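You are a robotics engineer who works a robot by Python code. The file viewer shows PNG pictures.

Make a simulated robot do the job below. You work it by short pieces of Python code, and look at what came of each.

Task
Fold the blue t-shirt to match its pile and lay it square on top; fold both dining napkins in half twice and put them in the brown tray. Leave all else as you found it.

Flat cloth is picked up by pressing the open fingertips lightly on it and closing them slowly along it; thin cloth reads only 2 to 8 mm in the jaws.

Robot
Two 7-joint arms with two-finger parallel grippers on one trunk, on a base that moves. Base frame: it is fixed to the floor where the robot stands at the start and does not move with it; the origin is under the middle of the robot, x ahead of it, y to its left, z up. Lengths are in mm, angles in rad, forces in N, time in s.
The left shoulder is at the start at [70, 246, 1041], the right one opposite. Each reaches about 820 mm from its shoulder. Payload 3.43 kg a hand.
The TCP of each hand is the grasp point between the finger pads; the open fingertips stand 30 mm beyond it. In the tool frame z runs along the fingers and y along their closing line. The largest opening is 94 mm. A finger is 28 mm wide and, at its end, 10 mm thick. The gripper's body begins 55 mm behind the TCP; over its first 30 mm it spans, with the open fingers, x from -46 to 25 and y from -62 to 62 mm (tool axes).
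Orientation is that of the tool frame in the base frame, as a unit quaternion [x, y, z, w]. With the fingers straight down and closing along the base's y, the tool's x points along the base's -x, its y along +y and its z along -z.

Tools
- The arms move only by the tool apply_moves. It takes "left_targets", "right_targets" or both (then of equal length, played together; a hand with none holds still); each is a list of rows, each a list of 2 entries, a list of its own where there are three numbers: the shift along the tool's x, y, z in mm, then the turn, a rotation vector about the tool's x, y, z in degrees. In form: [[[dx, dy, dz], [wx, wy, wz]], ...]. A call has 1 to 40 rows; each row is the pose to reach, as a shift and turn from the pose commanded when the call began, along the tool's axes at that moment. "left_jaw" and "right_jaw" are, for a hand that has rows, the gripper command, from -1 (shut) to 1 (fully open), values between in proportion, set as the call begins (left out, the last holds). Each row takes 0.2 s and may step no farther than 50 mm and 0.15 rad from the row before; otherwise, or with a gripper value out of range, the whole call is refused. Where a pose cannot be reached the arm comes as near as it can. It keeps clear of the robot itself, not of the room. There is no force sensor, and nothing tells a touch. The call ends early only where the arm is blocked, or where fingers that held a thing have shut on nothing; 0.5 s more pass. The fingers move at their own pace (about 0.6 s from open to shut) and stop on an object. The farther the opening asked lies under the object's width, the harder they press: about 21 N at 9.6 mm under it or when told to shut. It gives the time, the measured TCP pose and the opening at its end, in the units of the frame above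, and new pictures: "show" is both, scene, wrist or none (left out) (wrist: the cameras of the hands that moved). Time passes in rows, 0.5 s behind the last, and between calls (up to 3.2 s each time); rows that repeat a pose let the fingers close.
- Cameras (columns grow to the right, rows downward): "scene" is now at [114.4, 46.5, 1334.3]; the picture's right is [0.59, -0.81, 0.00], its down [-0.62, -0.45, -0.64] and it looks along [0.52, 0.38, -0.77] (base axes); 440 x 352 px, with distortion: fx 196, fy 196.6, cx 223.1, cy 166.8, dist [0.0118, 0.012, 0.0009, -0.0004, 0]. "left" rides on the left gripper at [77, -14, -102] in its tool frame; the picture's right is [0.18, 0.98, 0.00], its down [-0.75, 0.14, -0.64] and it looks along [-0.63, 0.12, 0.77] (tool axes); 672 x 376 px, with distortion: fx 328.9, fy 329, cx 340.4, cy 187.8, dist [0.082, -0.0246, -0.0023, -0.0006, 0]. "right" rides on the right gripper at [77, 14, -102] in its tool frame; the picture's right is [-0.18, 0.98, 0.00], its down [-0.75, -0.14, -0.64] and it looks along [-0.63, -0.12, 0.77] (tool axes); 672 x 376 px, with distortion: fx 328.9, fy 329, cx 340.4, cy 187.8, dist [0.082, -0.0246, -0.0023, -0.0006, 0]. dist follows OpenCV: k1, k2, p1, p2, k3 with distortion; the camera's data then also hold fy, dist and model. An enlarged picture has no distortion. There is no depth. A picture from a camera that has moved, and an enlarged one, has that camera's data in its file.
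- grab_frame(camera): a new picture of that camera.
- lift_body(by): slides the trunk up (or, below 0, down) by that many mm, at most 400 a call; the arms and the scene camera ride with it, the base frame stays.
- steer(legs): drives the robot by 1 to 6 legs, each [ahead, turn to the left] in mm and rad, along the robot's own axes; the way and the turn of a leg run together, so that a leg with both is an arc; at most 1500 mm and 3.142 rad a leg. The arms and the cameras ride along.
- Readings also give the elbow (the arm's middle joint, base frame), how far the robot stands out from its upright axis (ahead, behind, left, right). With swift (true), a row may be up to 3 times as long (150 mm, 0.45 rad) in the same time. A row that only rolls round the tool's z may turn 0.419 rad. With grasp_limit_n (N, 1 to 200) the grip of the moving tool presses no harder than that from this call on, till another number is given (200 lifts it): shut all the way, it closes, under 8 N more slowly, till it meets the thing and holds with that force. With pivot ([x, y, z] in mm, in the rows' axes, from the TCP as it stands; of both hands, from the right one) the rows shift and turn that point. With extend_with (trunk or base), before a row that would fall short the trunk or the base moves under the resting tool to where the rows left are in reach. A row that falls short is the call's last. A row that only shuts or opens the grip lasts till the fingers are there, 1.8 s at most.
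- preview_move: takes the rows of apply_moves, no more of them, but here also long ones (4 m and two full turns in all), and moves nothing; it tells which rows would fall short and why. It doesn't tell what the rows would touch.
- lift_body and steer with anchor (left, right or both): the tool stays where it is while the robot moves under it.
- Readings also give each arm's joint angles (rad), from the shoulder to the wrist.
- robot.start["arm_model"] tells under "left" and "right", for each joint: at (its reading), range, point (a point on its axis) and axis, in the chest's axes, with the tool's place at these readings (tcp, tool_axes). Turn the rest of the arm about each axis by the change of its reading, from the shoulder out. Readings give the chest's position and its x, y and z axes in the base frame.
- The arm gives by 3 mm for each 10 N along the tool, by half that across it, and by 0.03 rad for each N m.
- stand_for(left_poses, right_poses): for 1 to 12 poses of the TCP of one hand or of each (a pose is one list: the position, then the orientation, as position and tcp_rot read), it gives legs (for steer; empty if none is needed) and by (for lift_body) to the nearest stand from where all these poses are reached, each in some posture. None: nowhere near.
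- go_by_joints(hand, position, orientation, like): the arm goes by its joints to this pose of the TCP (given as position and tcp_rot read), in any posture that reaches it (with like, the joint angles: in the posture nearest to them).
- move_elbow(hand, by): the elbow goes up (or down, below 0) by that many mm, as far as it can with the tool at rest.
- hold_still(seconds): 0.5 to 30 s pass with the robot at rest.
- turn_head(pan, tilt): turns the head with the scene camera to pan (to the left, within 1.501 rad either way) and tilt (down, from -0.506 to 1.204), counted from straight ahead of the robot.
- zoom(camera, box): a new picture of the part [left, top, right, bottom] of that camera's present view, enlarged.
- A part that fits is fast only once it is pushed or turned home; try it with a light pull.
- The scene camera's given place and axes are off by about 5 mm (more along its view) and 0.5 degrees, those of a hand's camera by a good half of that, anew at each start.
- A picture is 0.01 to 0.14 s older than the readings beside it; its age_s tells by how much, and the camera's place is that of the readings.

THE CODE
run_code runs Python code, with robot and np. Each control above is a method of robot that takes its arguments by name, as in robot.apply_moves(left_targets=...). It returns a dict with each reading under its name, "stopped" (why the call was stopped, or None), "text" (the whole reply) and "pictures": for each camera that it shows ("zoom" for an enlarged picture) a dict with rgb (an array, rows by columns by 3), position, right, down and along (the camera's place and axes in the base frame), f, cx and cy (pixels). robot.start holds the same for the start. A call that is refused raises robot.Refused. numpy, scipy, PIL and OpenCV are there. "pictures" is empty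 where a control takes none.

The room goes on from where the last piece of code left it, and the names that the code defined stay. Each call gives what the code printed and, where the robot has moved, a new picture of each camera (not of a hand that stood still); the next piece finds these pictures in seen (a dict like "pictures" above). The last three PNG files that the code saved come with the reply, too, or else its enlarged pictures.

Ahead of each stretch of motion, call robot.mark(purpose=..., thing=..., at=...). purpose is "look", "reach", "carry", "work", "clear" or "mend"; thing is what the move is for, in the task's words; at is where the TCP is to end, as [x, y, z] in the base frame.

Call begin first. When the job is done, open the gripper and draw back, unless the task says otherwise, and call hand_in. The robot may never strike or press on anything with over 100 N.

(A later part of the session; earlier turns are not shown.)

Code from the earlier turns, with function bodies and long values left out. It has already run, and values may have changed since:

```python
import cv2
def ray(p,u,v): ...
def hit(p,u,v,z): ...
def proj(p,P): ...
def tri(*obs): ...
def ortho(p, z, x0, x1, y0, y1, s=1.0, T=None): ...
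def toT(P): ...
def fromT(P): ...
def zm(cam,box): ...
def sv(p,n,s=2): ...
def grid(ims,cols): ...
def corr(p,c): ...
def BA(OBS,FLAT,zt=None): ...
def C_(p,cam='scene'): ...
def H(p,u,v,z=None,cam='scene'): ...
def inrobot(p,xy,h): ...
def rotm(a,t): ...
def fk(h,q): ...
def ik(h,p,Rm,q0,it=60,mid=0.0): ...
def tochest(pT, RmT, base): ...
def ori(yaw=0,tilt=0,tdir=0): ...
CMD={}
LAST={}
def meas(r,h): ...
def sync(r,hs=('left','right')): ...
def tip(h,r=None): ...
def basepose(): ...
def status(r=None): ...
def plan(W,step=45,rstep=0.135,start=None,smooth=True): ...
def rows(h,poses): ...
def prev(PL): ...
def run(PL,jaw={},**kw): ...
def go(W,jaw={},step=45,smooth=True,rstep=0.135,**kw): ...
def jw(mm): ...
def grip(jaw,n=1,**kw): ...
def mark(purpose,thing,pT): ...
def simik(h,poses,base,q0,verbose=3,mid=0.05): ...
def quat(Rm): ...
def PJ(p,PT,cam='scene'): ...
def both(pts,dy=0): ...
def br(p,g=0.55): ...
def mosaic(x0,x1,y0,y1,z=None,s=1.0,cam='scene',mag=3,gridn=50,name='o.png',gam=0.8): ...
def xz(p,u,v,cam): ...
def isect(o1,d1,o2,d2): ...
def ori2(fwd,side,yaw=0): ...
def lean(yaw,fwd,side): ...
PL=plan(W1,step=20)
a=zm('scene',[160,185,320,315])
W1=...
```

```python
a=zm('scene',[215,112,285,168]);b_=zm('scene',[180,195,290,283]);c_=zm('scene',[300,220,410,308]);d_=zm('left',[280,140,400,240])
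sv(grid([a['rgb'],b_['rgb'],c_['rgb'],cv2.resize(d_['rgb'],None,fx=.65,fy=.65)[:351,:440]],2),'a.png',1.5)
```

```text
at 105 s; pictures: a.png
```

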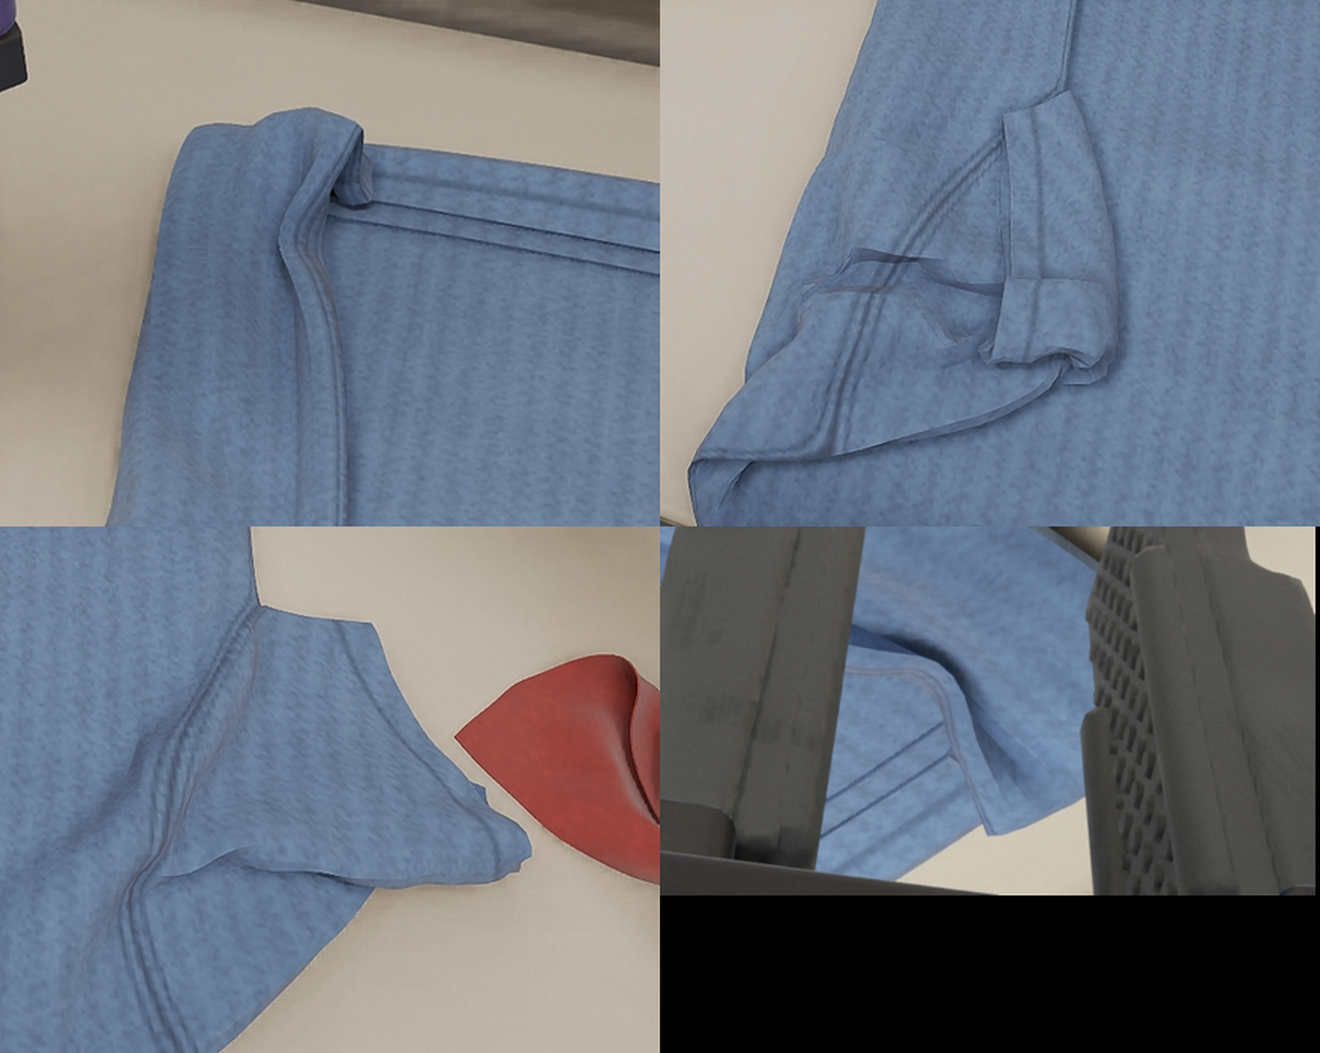

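```python
mark('reach','blue t-shirt right hem corner and right cuff',(1031,-259,850))
r=robot.steer(legs=[[0,-0.48]]);sync(r);status()
W={'left':[((1040,-259,828),ori(0,28))],'right':[((622,-364,828),ori(0,0))]}
PL=plan(W,step=40);prev(PL)
r=run(PL,jaw={'left':jw(40),'right':jw(42)});status()
M=mosaic(400,1150,-480,300,s=0.8)
B_=mosaic(540,720,-440,-280,z=786,s=0.3,cam='right',mag=2,gridn=20,name='b.png')
A_=mosaic(960,1100,-340,-180,z=786,s=0.3,cam='left',mag=2,gridn=20,name='a.png')
```

```text
t 106.4 stopped None base [ 290.8  -76.3  -27.2 1039.8]
  left tip [ 874.2 -141.6  919.6] cmd [ 874.2 -141.6  919.6] w 31.9 q [1.83, 0.87, 1.52, 1.76, -0.94, -1.89, 0.62] elb [ 738.  198. 1092.]
  right tip [ 594.  -514.2  919.5] cmd [ 594.  -514.2  919.5] w 36.3 q [1.65, 1.09, 1.77, 1.98, -0.74, -2.18, 0.87] elb [ 271. -616. 1058.]
11 rows: every row is in reach
t 109.9 stopped None base [ 290.6  -76.8  -27.2 1040.7]
  left tip [1040.3 -259.4  828. ] cmd [1040. -259.  828.] w 39.7 q [1.63, 0.22, 1.35, 0.78, -1.4, -1.45, 1.54] elb [ 738.   10. 1052.]
  right tip [ 622.  -365.6  827.9] cmd [ 622. -364.  828.] w 42.5 q [1.57, 0.74, 1.6, 2.02, -0.94, -1.94, 1.44] elb [ 371. -588. 1041.]
at 110 s; pictures: scene, right, left, o.png, b.png, a.png
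```

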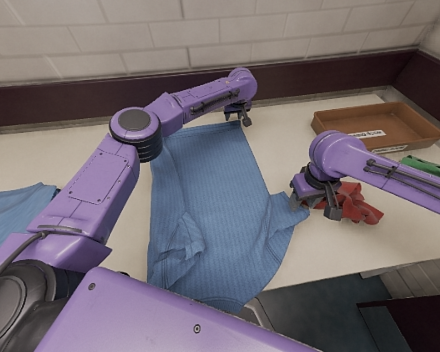

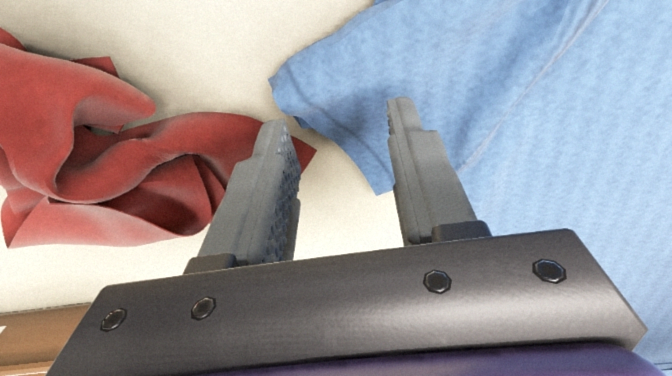

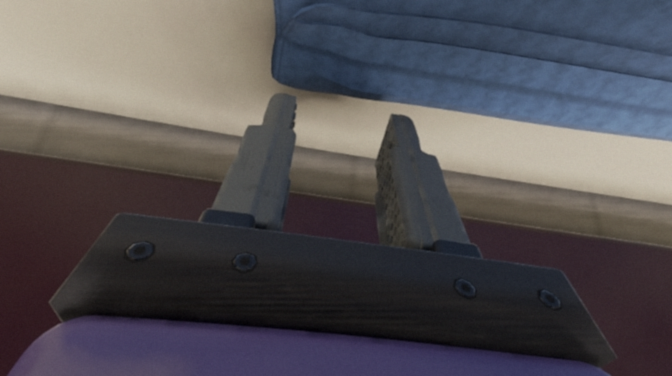

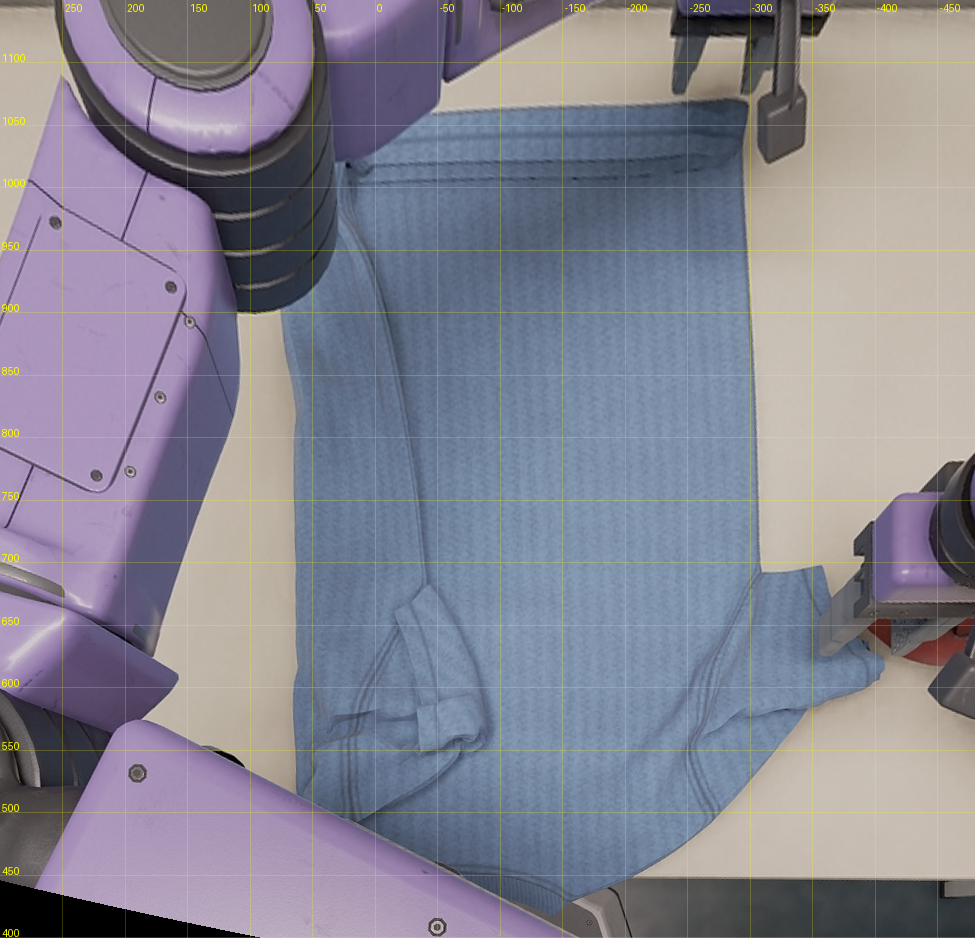

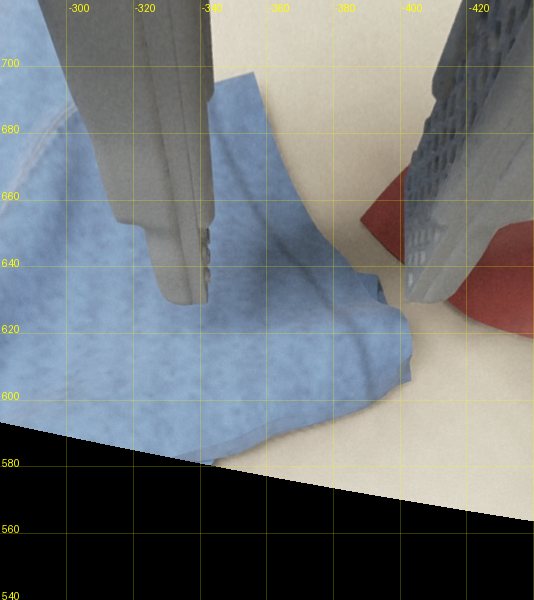

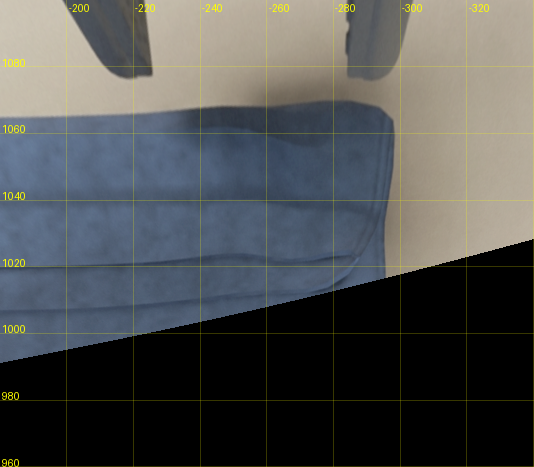

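```python
mark('reach','blue t-shirt right hem corner and right cuff',(616,-364,811))
r=go({'left':[((1041,-261,801),None),((1041,-261,788.3),None)],'right':[((617,-363,795),None),((617,-363,781),None)]},step=[18,7]);status()
mark('work','blue t-shirt right side',(616,-364,811))
r=grip({'left':-1,'right':-1});status()
M=mosaic(400,1150,-480,300,s=0.8)
```

```text
t 111.2 stopped None base [ 289.6  -76.3  -27.2 1039.7]
  left tip [1040.4 -260.8  791.1] cmd [1041.  -261.   788.3] w 39.7 q [1.58, 0.2, 1.31, 0.75, -1.43, -1.37, 1.52] elb [ 735.    4. 1035.]
  right tip [ 616.9 -364.3  784.4] cmd [ 617. -363.  781.] w 42.2 q [1.47, 0.74, 1.57, 2.04, -1.08, -1.87, 1.42] elb [ 367. -589. 1016.]
t 116.4 stopped None base [ 289.5  -75.9  -27.2 1039.5]
  left tip [1040.3 -260.4  790.9] cmd [1041.  -261.   788.3] w 4.7 q [1.58, 0.19, 1.31, 0.74, -1.42, -1.38, 1.52] elb [ 735.    2. 1034.]
  right tip [ 616.4 -363.8  784.7] cmd [ 617. -363.  781.] w 6.8 q [1.47, 0.75, 1.57, 2.04, -1.08, -1.86, 1.41] elb [ 366. -589. 1016.]
at 117 s; pictures: scene, right, left, o.png
```

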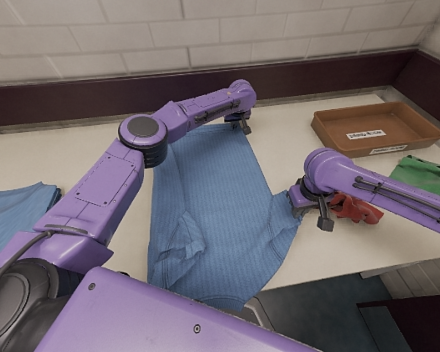

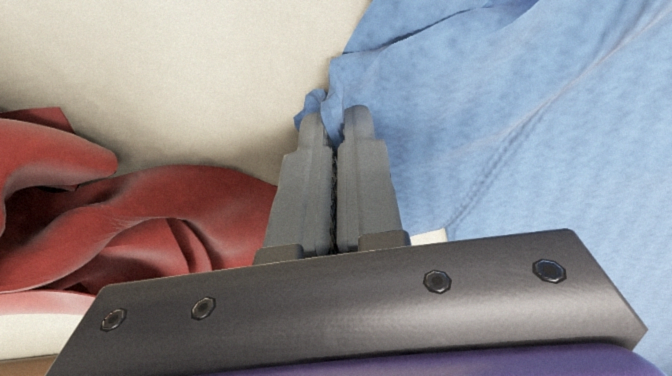

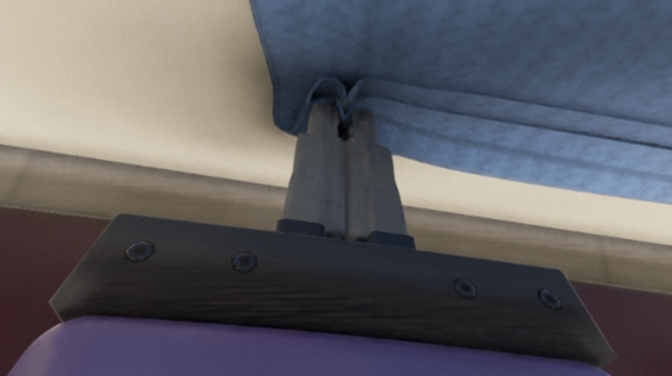

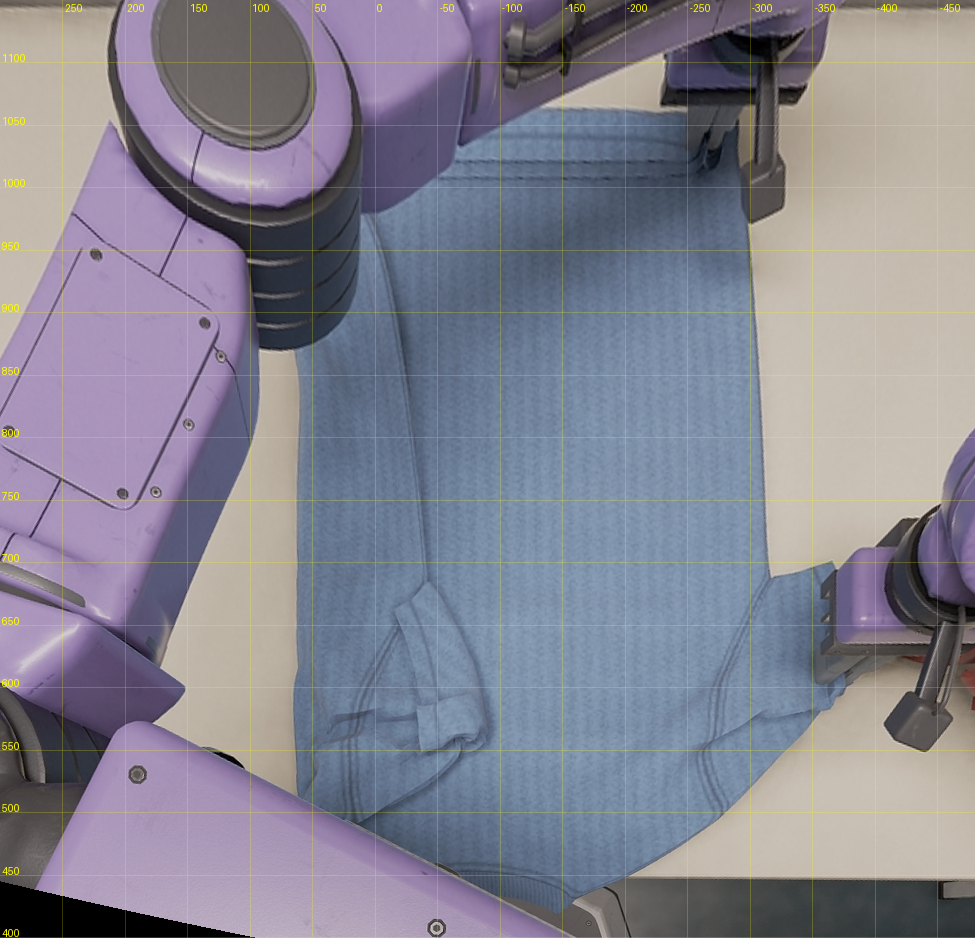

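```python
W1={'left':[((1041,-254,806),lean(0,28,0)),((1041,-225,836),lean(0,28,-4)),((1040,-188,855),lean(0,28,-10)),((1038,-145,832),lean(0,28,-22))],
    'right':[((616,-352,808),lean(0,0,6)),((615,-285,872),lean(0,0,12)),((614,-208,928),lean(0,-3,6)),((611,-115,858),lean(0,-6,-5))]}
PL=plan(W1,step=[15,28,28,26]);prev(PL)
mark('work','blue t-shirt right side',(614,-112,888))
r=run(PL);status()
M=mosaic(400,1150,-480,300,s=0.8)
```

```text
14 rows: every row is in reach
t 120.0 stopped None base [ 290.5  -76.6  -27.2 1039.9]
  left tip [1038.  -145.2  832. ] cmd [1038. -145.  832.] w 4.3 q [1.62, 0.89, 1.42, 1.46, -1.54, -1.08, 1.55] elb [ 742.  200. 1047.]
  right tip [ 610.8 -116.3  858.2] cmd [ 611. -115.  858.] w 6.5 q [1.83, -0.08, 1.49, 1.7, -0.64, -1.9, 1.89] elb [ 511. -408. 1111.]
at 120 s; pictures: scene, right, left, o.png
```

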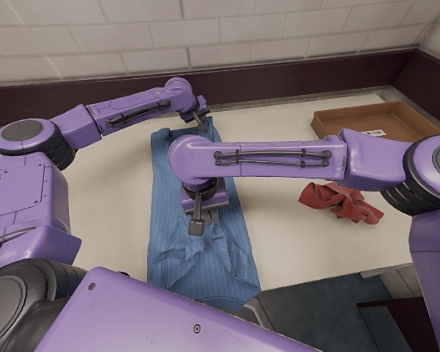

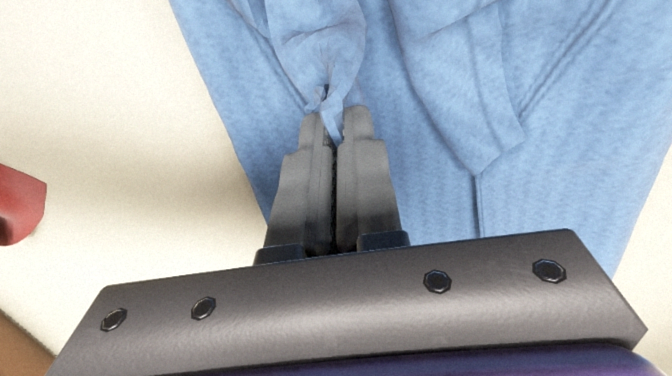

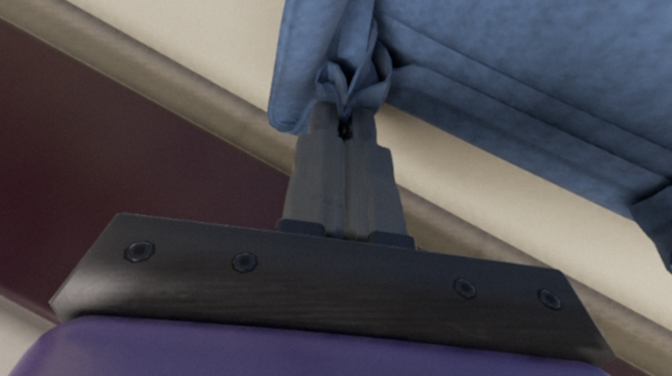

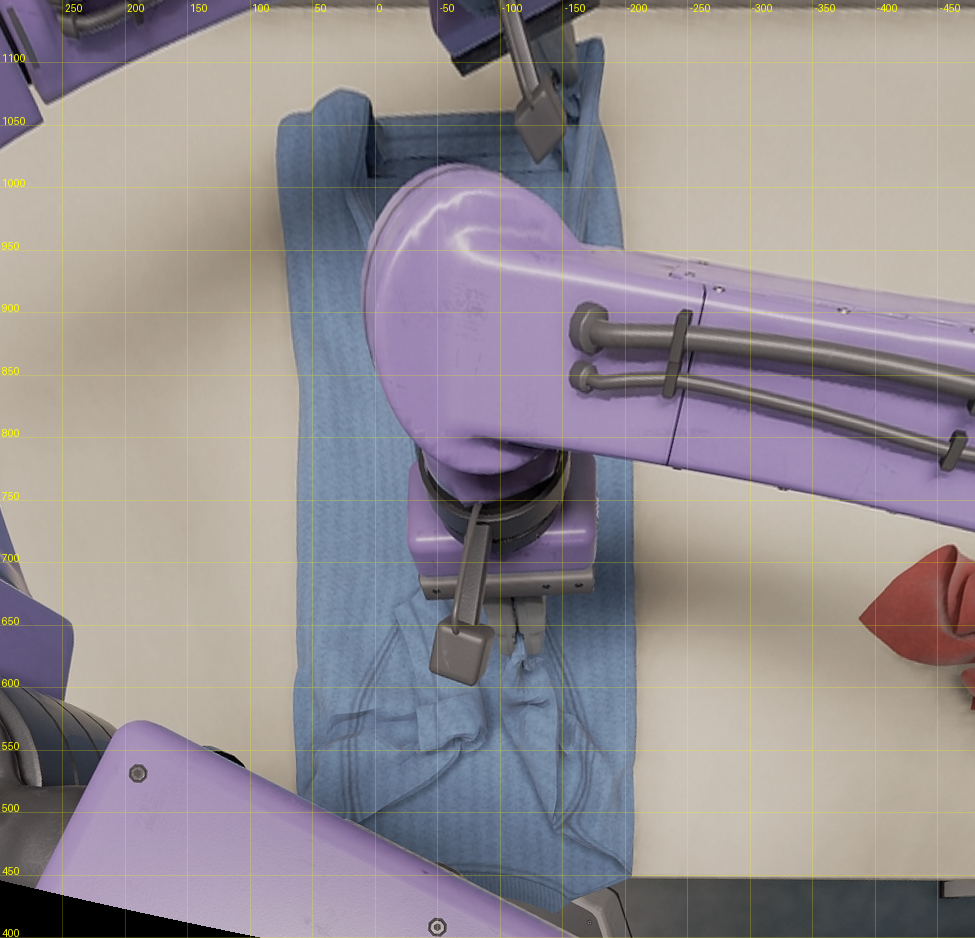

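```python
W1={'left':[((1038,-130,820),lean(0,28,-32)),((1037,-115,808),lean(0,28,-42))],
    'right':[((610,-85,832),lean(0,-8,-16)),((609,-60,812),lean(0,-8,-28))]}
PL=plan(W1,step=20);prev(PL)
mark('work','blue t-shirt right side',(613,-46,838))
r=run(PL);status()
mark('clear','blue t-shirt right side',(700,-250,930))
r=grip({'left':jw(30),'right':jw(32)})
W1={'left':[((1030,-88,818),lean(0,28,-42)),((1010,-50,850),lean(0,26,-28)),((960,10,895),lean(0,22,-10))],
    'right':[((610,-36,826),lean(0,-8,-26)),((612,-35,875),lean(0,-6,-10)),((690,-260,915),lean(0,0,0))]}
r=go(W1,step=[22,35,45]);status()
M=mosaic(400,1150,-400,250,s=0.8)
```

```text
5 rows: right hand would fall short: row 4, 5 (row 4: the arm would meet the robot's body; short by 15.0 mm and 0.087 rad; no clear posture reaches the last pose from here; it does with the tool turned by [0.192, 0.175, -0.035] rad about the base axes; with extend_with the robot looks for a place from which the rows are in reach)
t 121.5 stopped None base [ 290.6  -76.7  -27.2 1039.9]
  left tip [1037.6 -121.4  813.8] cmd [1037. -115.  808.] w 4.3 q [1.51, 1.07, 1.45, 1.56, -1.56, -0.7, 1.4] elb [ 720.  249. 1027.]
  right tip [609.7 -81.7 828.1] cmd [609. -60. 812.] w 6.2 q [1.88, -0.39, 1.37, 1.44, -0.51, -2.03, 1.98] elb [ 522. -318. 1113.]
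t 125.9 stopped None base [ 290.7  -76.2  -27.2 1040.5]
  left tip [960.2  -3.6 909.6] cmd [960.  10. 895.] w 30.4 q [1.87, 1.24, 1.43, 1.83, -1.22, -1.7, 1.61] elb [ 691.  292. 1072.]
  right tip [ 690.5 -296.6  895.8] cmd [ 690. -260.  915.] w 32.2 q [1.4, 0.41, 1.96, 1.71, -0.76, -2.24, 1.61] elb [ 443. -534. 1005.]
at 126 s; pictures: scene, right, left, o.png
```

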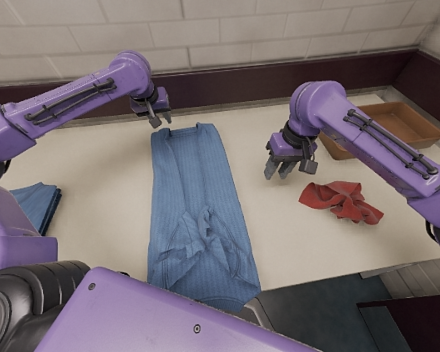

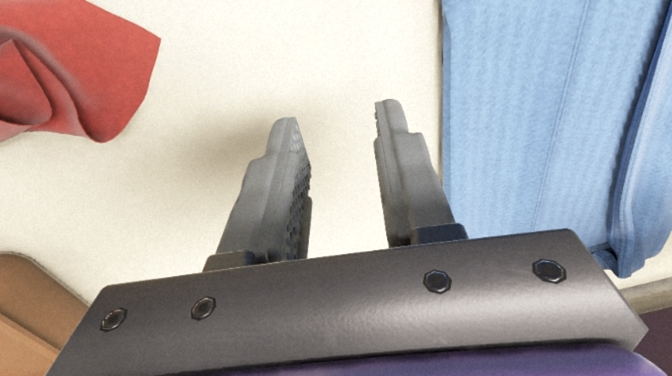

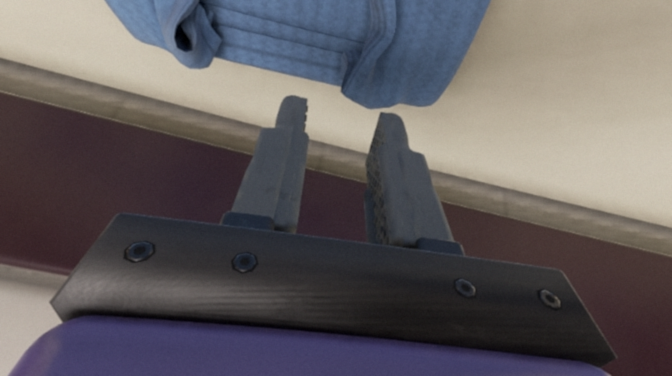

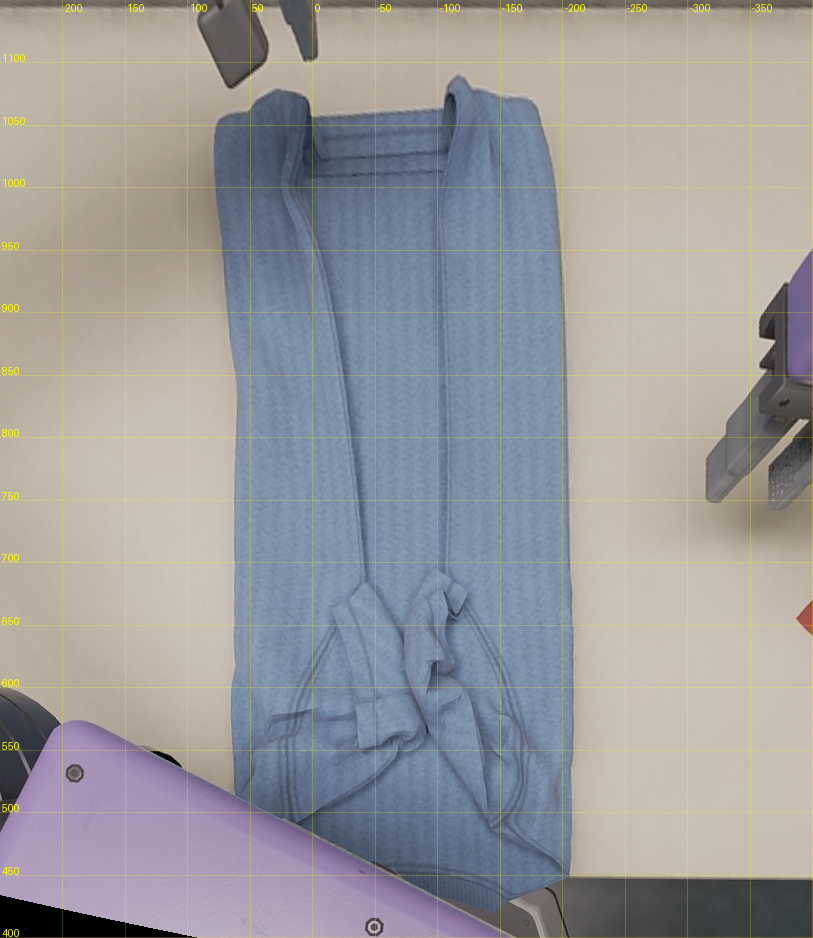

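```python
print(r['text'][:1500])
sync(r)
src3=r'''
class Short(Exception): pass
def run(PL,jaw={},check=True,**kw):
    n=len(next(iter(PL.values())))
    if check and n>1:
        idx=list(range(n)) if n<=40 else np.linspace(0,n-1,40).round().astype(int)
        t=robot.preview_move(**{h+'_targets':rows(h,[PL[h][i] for i in idx]) for h in PL})['text']
        if 'every row is in reach' not in t: raise Short('preview (%d rows): '%n+t)
    for i in range(0,n,40):
        a={h+'_targets':rows(h,PL[h][i:i+40]) for h in PL}
        if i==0: a.update({h+'_jaw':float(jaw[h]) for h in jaw})
        r=robot.apply_moves(**a,**kw)
        LAST.update({k:v for k,v in r.items() if k!='pictures'})
        for h in PL: CMD[h]=PL[h][i:i+40][-1]
        off=max(np.linalg.norm(meas(r,h)[0]-CMD[h][0]) for h in PL)
        if r['stopped'] or off>7:
            sync(r,list(PL));status();raise Short(r['text'][:400])
    return r
'''
exec(src3)
a=zm('scene',[165,195,255,267]);sv(a,'a.png',2.3)
b_=zm('left',[90,0,490,140]);sv(b_['rgb'][::-1,::-1],'b.png',1.6)
```

```text
clock: 125.9
left_position: [643.0, 697.9, 937.3]
left_tcp_rot: [-0.404, 0.894, 0.033, 0.194]
left_width: 30.4
left_joint angles: [1.868, 1.239, 1.431, 1.829, -1.22, -1.695, 1.607]
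left_elbow: [253.0, 706.0, 1072.0]
right_position: [689.5, 304.1, 925.4]
right_tcp_rot: [-0.399, 0.913, 0.078, -0.036]
right_width: 32.2
right_joint angles: [1.401, 0.414, 1.962, 1.707, -0.759, -2.239, 1.611]
right_elbow: [693.0, -36.0, 1005.0]
left joints allow a turn about the tool's z of: [4.538, -1.396]
right joints allow a turn about the tool's z of: [2.793, -5.061]
trunk travel left (down, up): [-620.0, 220.0]
robot x, y, heading: [251.1, 161.5, 0.35]
stands out: [580.0, 270.0, 580.0, 410.0]
chest position: [252.8, 162.4, 1040.5]
chest axes: [[0.9382, 0.346, -0.0001], [-0.346, 0.9382, -0.0005], [-0.0001, 0.0005, 1.0]]
head pan, tilt: [0.298, 0.899]
at 126 s; pictures: a.png, b.png
```

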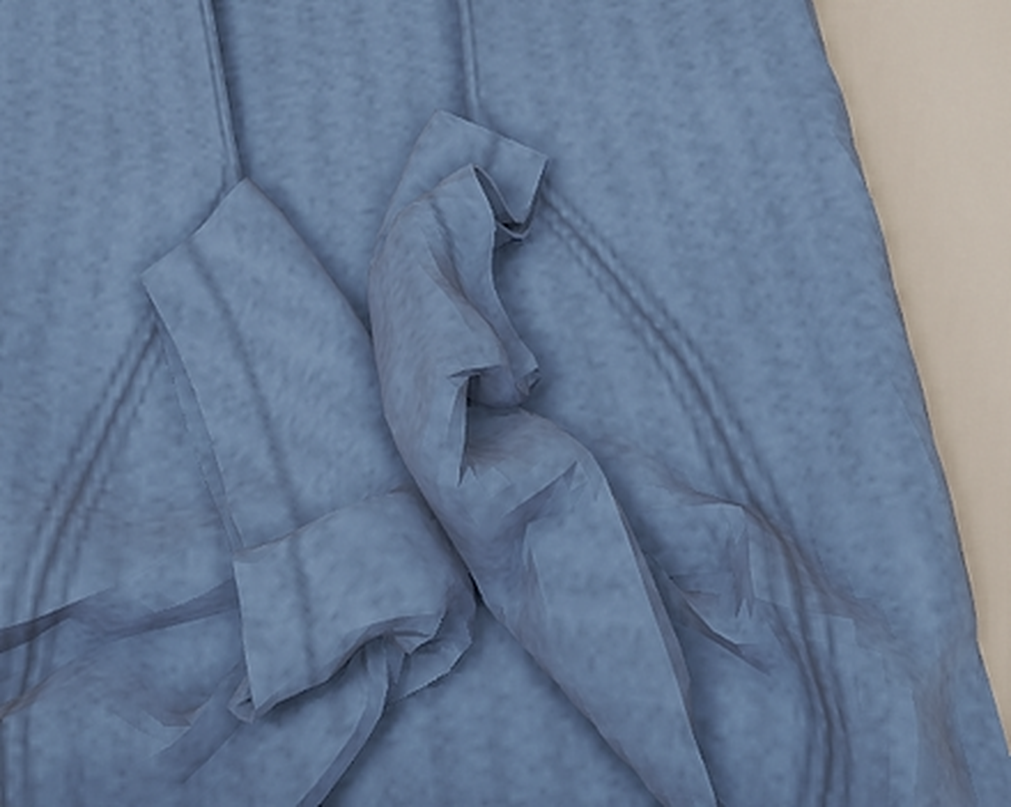

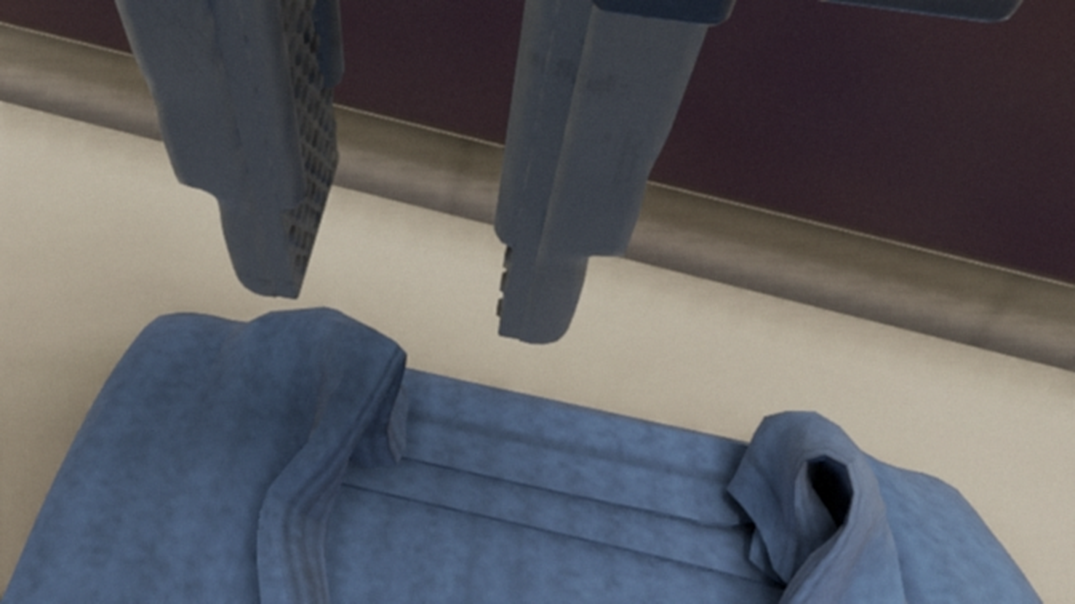

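```python
S4=seen['scene'];Z4=zm('scene',[165,195,255,267])
mark('mend','blue t-shirt right cuff',(630,-70,900))
r=robot.steer(legs=[[0,0.478]]);sync(r);status()
W={'left':[((640,-55,875),lean(0,-8,-18))],'right':[((830,-300,905),ori(40,8))]}
r=go(W,jaw={'left':jw(50)},step=45);status()
Z5=zm('scene',[240,195,330,267]);Z5L=zm('left',[200,0,500,200])
sv(grid([Z4['rgb'],Z5['rgb']],2),'a.png',1.5);sv(Z5L,'b.png',1.5)
```

```text
t 128.1 stopped None base [ 290.4  -76.2    0.3 1040.5]
  left tip [851.3 296.2 909.8] cmd [851.3 296.2 909.8] w 30.4 q [1.87, 1.24, 1.43, 1.83, -1.22, -1.7, 1.61] elb [ 476.  435. 1073.]
  right tip [746.7 -87.1 896.1] cmd [746.7 -87.1 896.1] w 32.2 q [1.4, 0.41, 1.96, 1.71, -0.76, -2.24, 1.6] elb [ 637. -412. 1005.]
t 130.5 stopped None base [ 290.4  -76.1    0.3 1039.7]
  left tip [639.2 -55.2 874.5] cmd [640. -55. 875.] w 50.2 q [1.78, 0.71, 1.5, 2.15, -0.78, -1.49, 1.8] elb [ 592.  338. 1088.]
  right tip [ 829.1 -300.9  905.1] cmd [ 830. -300.  905.] w 32.2 q [1.37, 0.85, 2.06, 1.75, -0.91, -2.31, 0.98] elb [ 572. -522. 1011.]
at 130 s; pictures: scene, right, left, a.png, b.png
```

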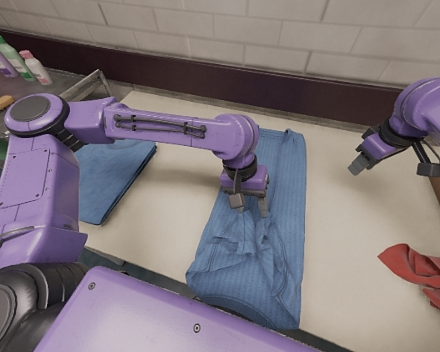

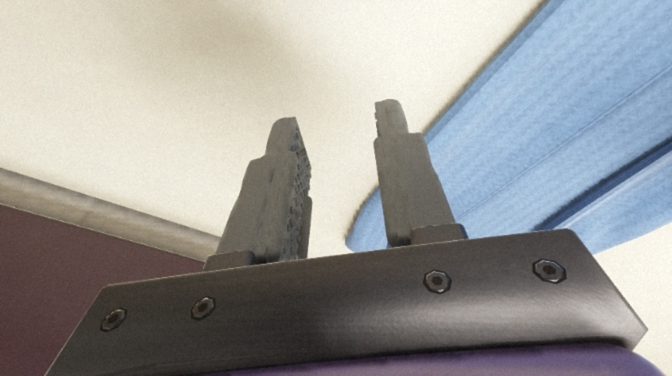

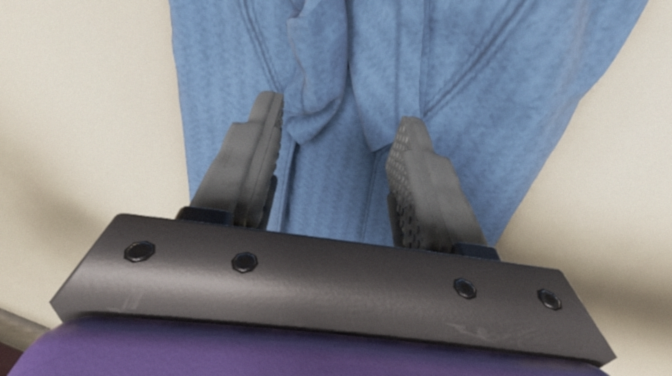

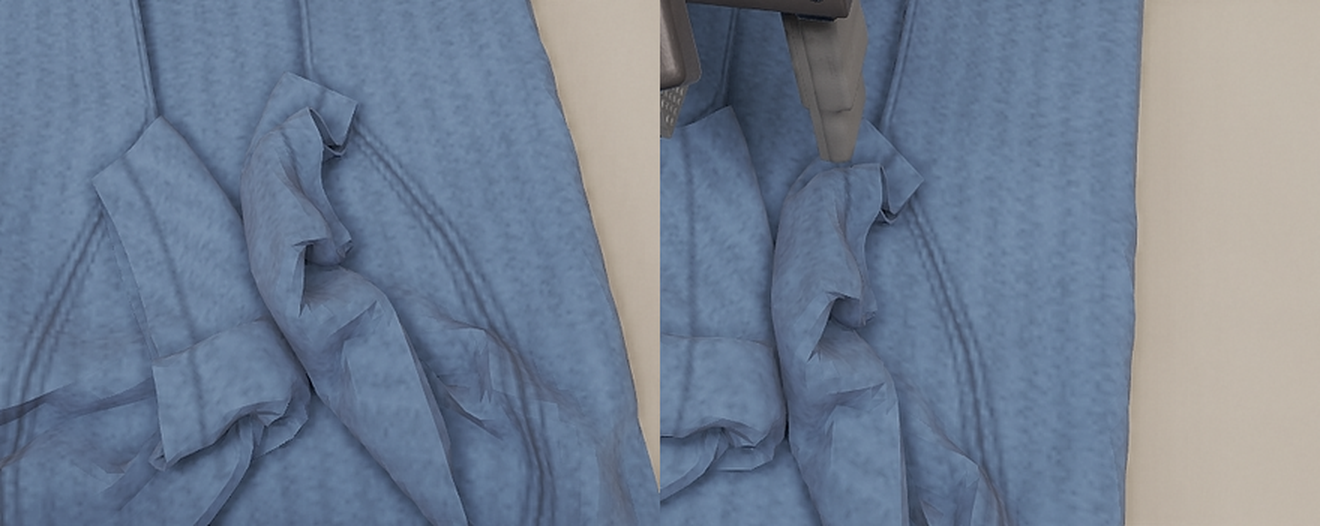

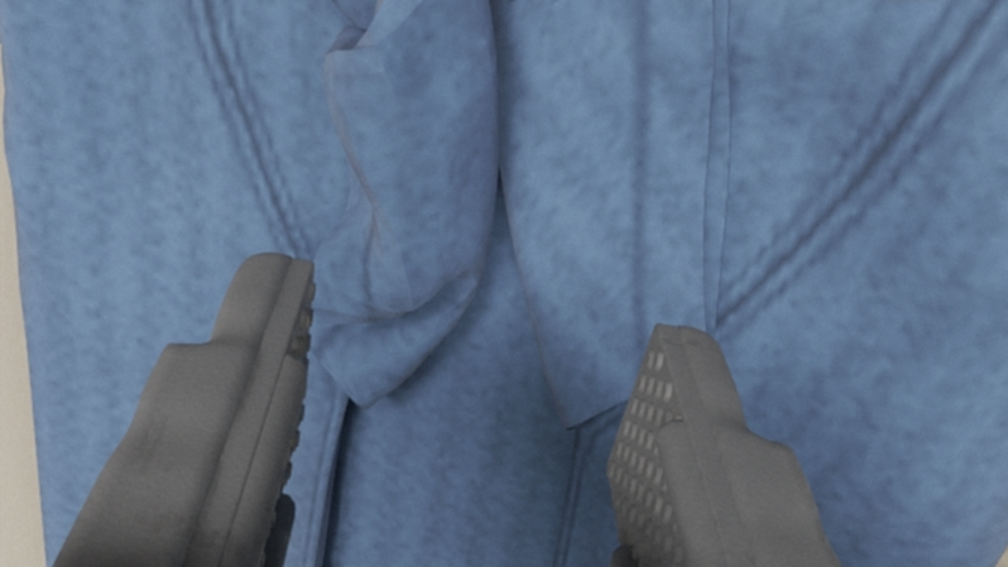

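```python
def T3(*o):
    X,e=tri(*[(C_(p,c),u,v) for p,c,u,v in o]);return toT(X),e
k=1/1.5
print('loop',T3((Z4,'scene',313*k,108*k),(Z5,'scene',223*k,164*k)))
print('knob',T3((Z4,'scene',292*k,243*k),(Z5,'scene',161*k,293*k)))
print('cuff corner',T3((Z4,'scene',352*k,243*k),(Z5,'scene',219*k,308*k)))
print('cuff corner+L',T3((Z4,'scene',352*k,243*k),(Z5,'scene',219*k,308*k),(Z5L,'left',326*k,55*k)))
print('lower cuff corner',T3((Z4,'scene',357*k,103*k),(Z5,'scene',264*k,180*k)))
print('left cuff lump',T3((Z4,'scene',167*k,470*k),(Z5,'scene',0,485*k)),T3((Z4,'scene',288*k,402*k),(Z5,'scene',98*k,424*k)))
print('armpit',T3((Z4,'scene',159*k,117*k),(Z5,'scene',70*k,106*k),(Z5L,'left',569*k,428*k)))
print('fold top',T3((Z4,'scene',379*k,302*k),(Z5,'scene',219*k,384*k)))
```

```text
loop (array([ 665.1, -106.6,  810.1]), [0.7, 0.7])
knob (array([607.4, -92.3, 819.8]), [0.8, 0.8])
cuff corner (array([ 609.5, -113.8,  810.3]), [1.5, 1.5])
cuff corner+L (array([ 609.1, -113.7,  810.7]), [1.2, 1.7, 0.6])
lower cuff corner (array([ 670.5, -124.4,  796.1]), [0.4, 0.4])
left cuff lump (array([512.5, -53.4, 909.4]), [4.2, 4.2]) (array([566.1, -82.5, 780.9]), [1.7, 1.7])
armpit (array([676.6, -45.7, 801.1]), [0.8, 0.1, 0.9])
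fold top (array([ 592. , -120.8,  788.8]), [0.1, 0.1])
at 130 s; pictures: none, as the robot has not moved
```

```python
mark('mend','blue t-shirt right cuff',(617,-101,833))
r=go({'left':[((618,-100,835),lean(0,-4,0)),((614,-102,804),lean(0,-4,4))]},step=[30,15])
r=grip({'left':-1});status()
mark('mend','blue t-shirt right cuff',(613,-22,838))
r=go({'left':[((612,-90,826),lean(0,-6,-6)),((610,-62,826),lean(0,-12,-24)),((608,-40,816),lean(0,-16,-40))]},step=18);status()
M=mosaic(400,800,-300,150,s=0.5)
```

```text
t 133.8 stopped None base [ 290.6  -76.7    0.3 1041.3]
  left tip [ 614.6 -101.9  803.5] cmd [ 614. -102.  804.] w 7.4 q [1.87, 0.21, 1.29, 1.97, -0.83, -1.59, 2.14] elb [ 638.  205. 1118.]
  right tip [ 829.4 -300.9  904.9] cmd [ 830. -300.  905.] w 32.2 q [1.36, 0.85, 2.06, 1.75, -0.91, -2.31, 0.98] elb [ 572. -522. 1012.]
t 135.8 stopped None base [ 290.6  -76.9    0.3 1041.3]
  left tip [608.6 -39.8 815.7] cmd [608. -40. 816.] w 7.1 q [1.39, 1.02, 1.55, 2.25, -0.85, -1.16, 1.25] elb [ 533.  402. 1008.]
  right tip [ 829.5 -301.   904.8] cmd [ 830. -300.  905.] w 32.2 q [1.36, 0.85, 2.06, 1.75, -0.91, -2.31, 0.98] elb [ 572. -522. 1011.]
at 136 s; pictures: scene, left, o.png
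```

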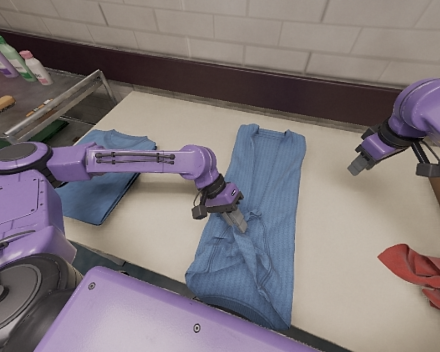

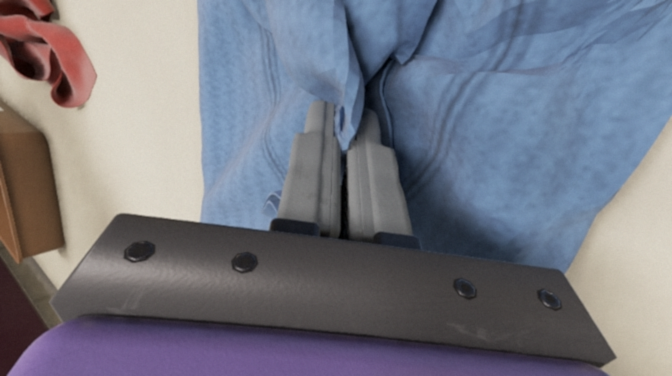

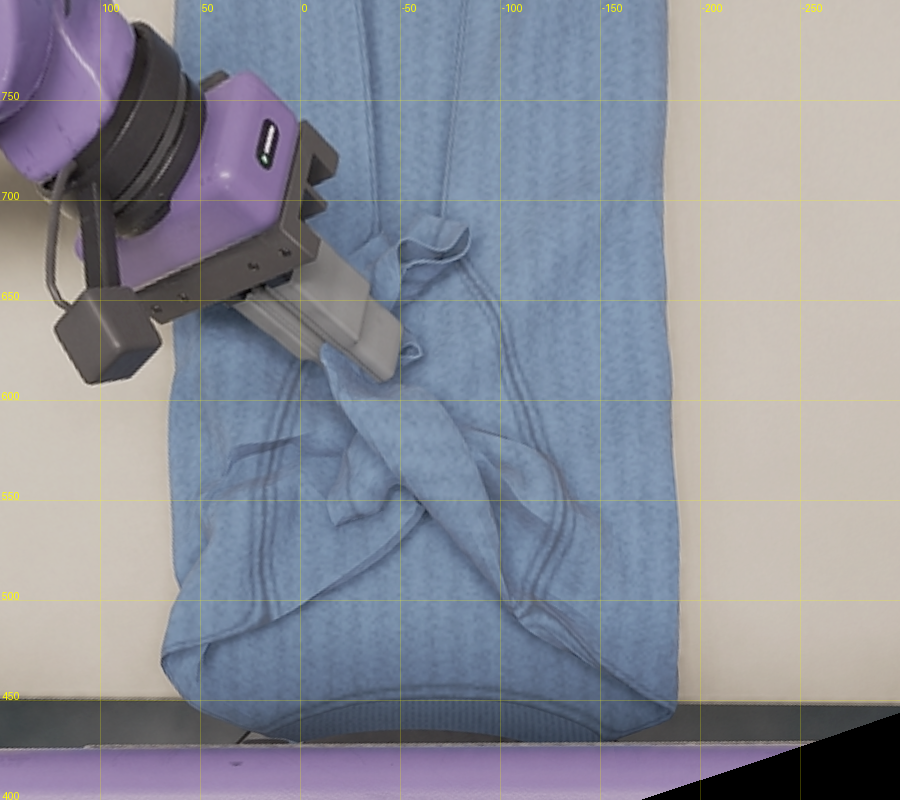

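```python
mark('mend','blue t-shirt right side',(616,-66,838))
r=go({'left':[((610,-120,885),lean(0,-10,-20)),((612,-232,912),lean(0,-6,-5)),((611,-195,918),lean(0,-6,-12)),((609,-125,858),lean(0,-10,-32)),((608,-90,822),lean(0,-12,-44))]},step=[35,35,22,26,20]);status()
M=mosaic(400,1100,-300,150,s=0.75)
```

```text
t 139.8 stopped None base [ 290.7  -76.9    0.3 1040.5]
  left tip [608.9 -89.7 821.5] cmd [608. -90. 822.] w 7.1 q [1.36, 0.9, 1.57, 2.26, -1.04, -1.0, 1.36] elb [556. 381. 998.]
  right tip [ 829.6 -301.1  904.7] cmd [ 830. -300.  905.] w 32.2 q [1.37, 0.85, 2.05, 1.75, -0.91, -2.3, 0.98] elb [ 572. -522. 1012.]
at 140 s; pictures: scene, left, o.png
```

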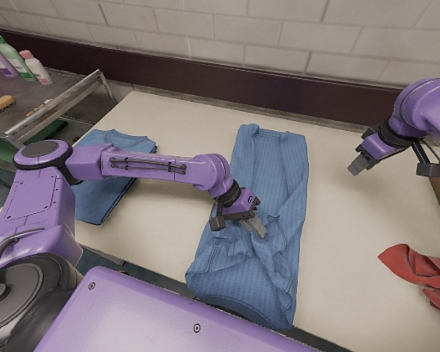

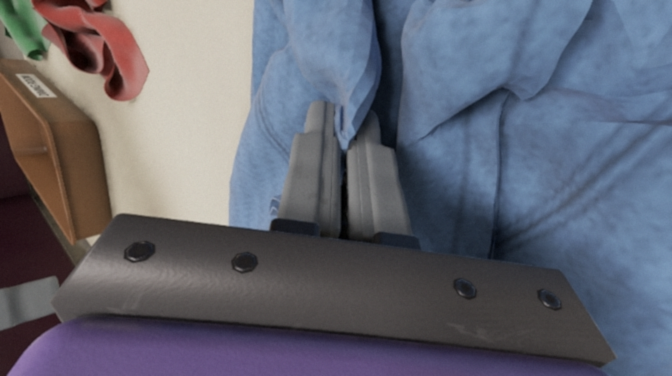

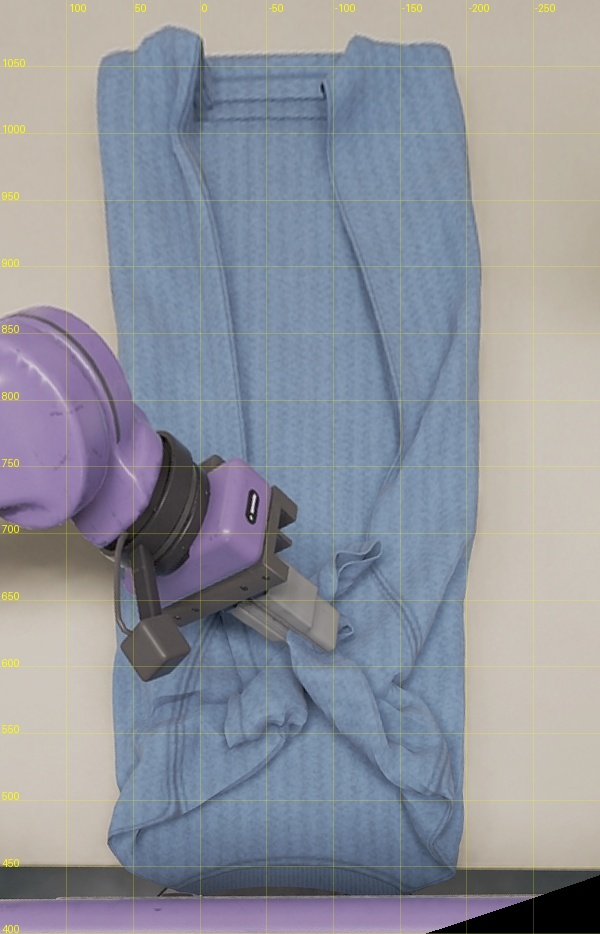

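```python
a=zm('scene',[215,150,335,246]);b_=zm('scene',[200,215,320,311]);sv(grid([a['rgb'],b_['rgb']],2),'a.png',1.6)
```

```text
at 140 s; pictures: a.png
```

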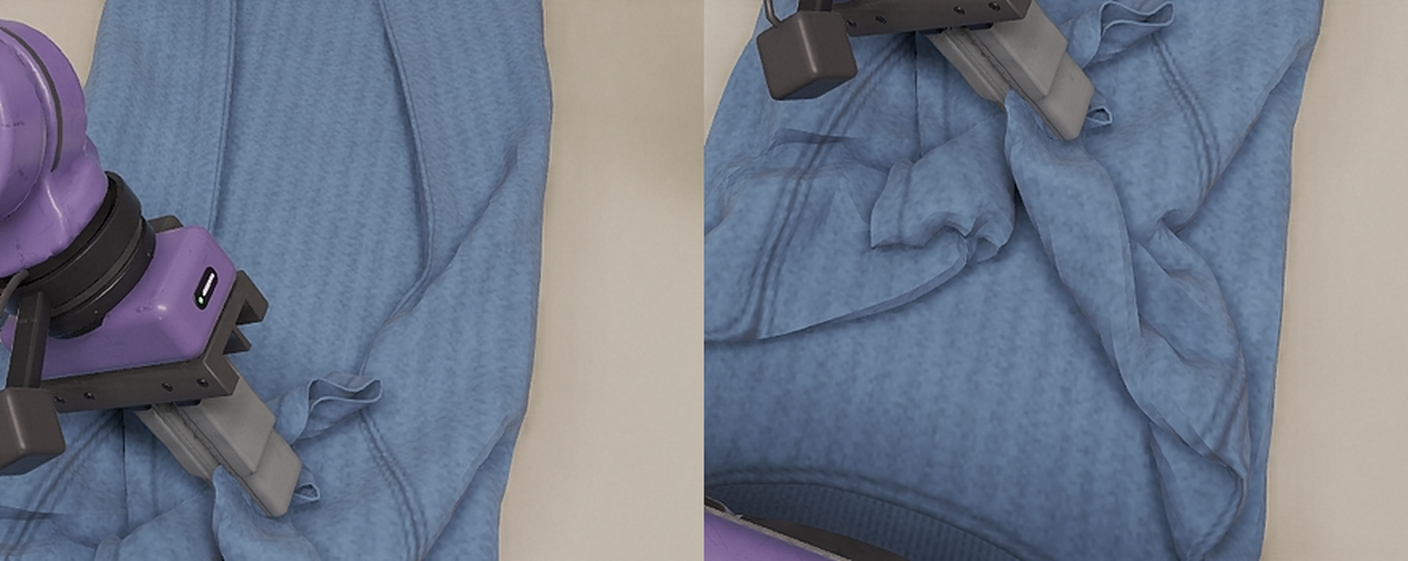

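```python
mark('mend','blue t-shirt right cuff',(614,-48,836))
r=go({'left':[((607,-69,814),lean(0,-14,-48))]},step=12)
mark('clear','blue t-shirt right cuff',(830,90,920))
r=grip({'left':jw(26)})
r=go({'left':[((612,-36,826),lean(0,-14,-48)),((650,10,870),lean(-15,-10,-32)),((850,60,890),ori(-70,0))]},step=[22,35,45]);status()
M=mosaic(400,1120,-300,200,s=0.75)
a=zm('scene',[185,170,325,290]);sv(a,'a.png',2)
```

```text
t 145.1 stopped None base [ 290.4  -76.5    0.3 1042.7]
  left tip [850.3  61.  890. ] cmd [850.  60. 890.] w 26.0 q [1.62, 0.55, 1.69, 1.44, -0.8, -2.14, 0.4] elb [ 620.  298. 1060.]
  right tip [ 829.3 -300.7  905. ] cmd [ 830. -300.  905.] w 32.2 q [1.36, 0.85, 2.05, 1.76, -0.92, -2.3, 0.97] elb [ 571. -522. 1013.]
at 145 s; pictures: scene, left, o.png, a.png
```

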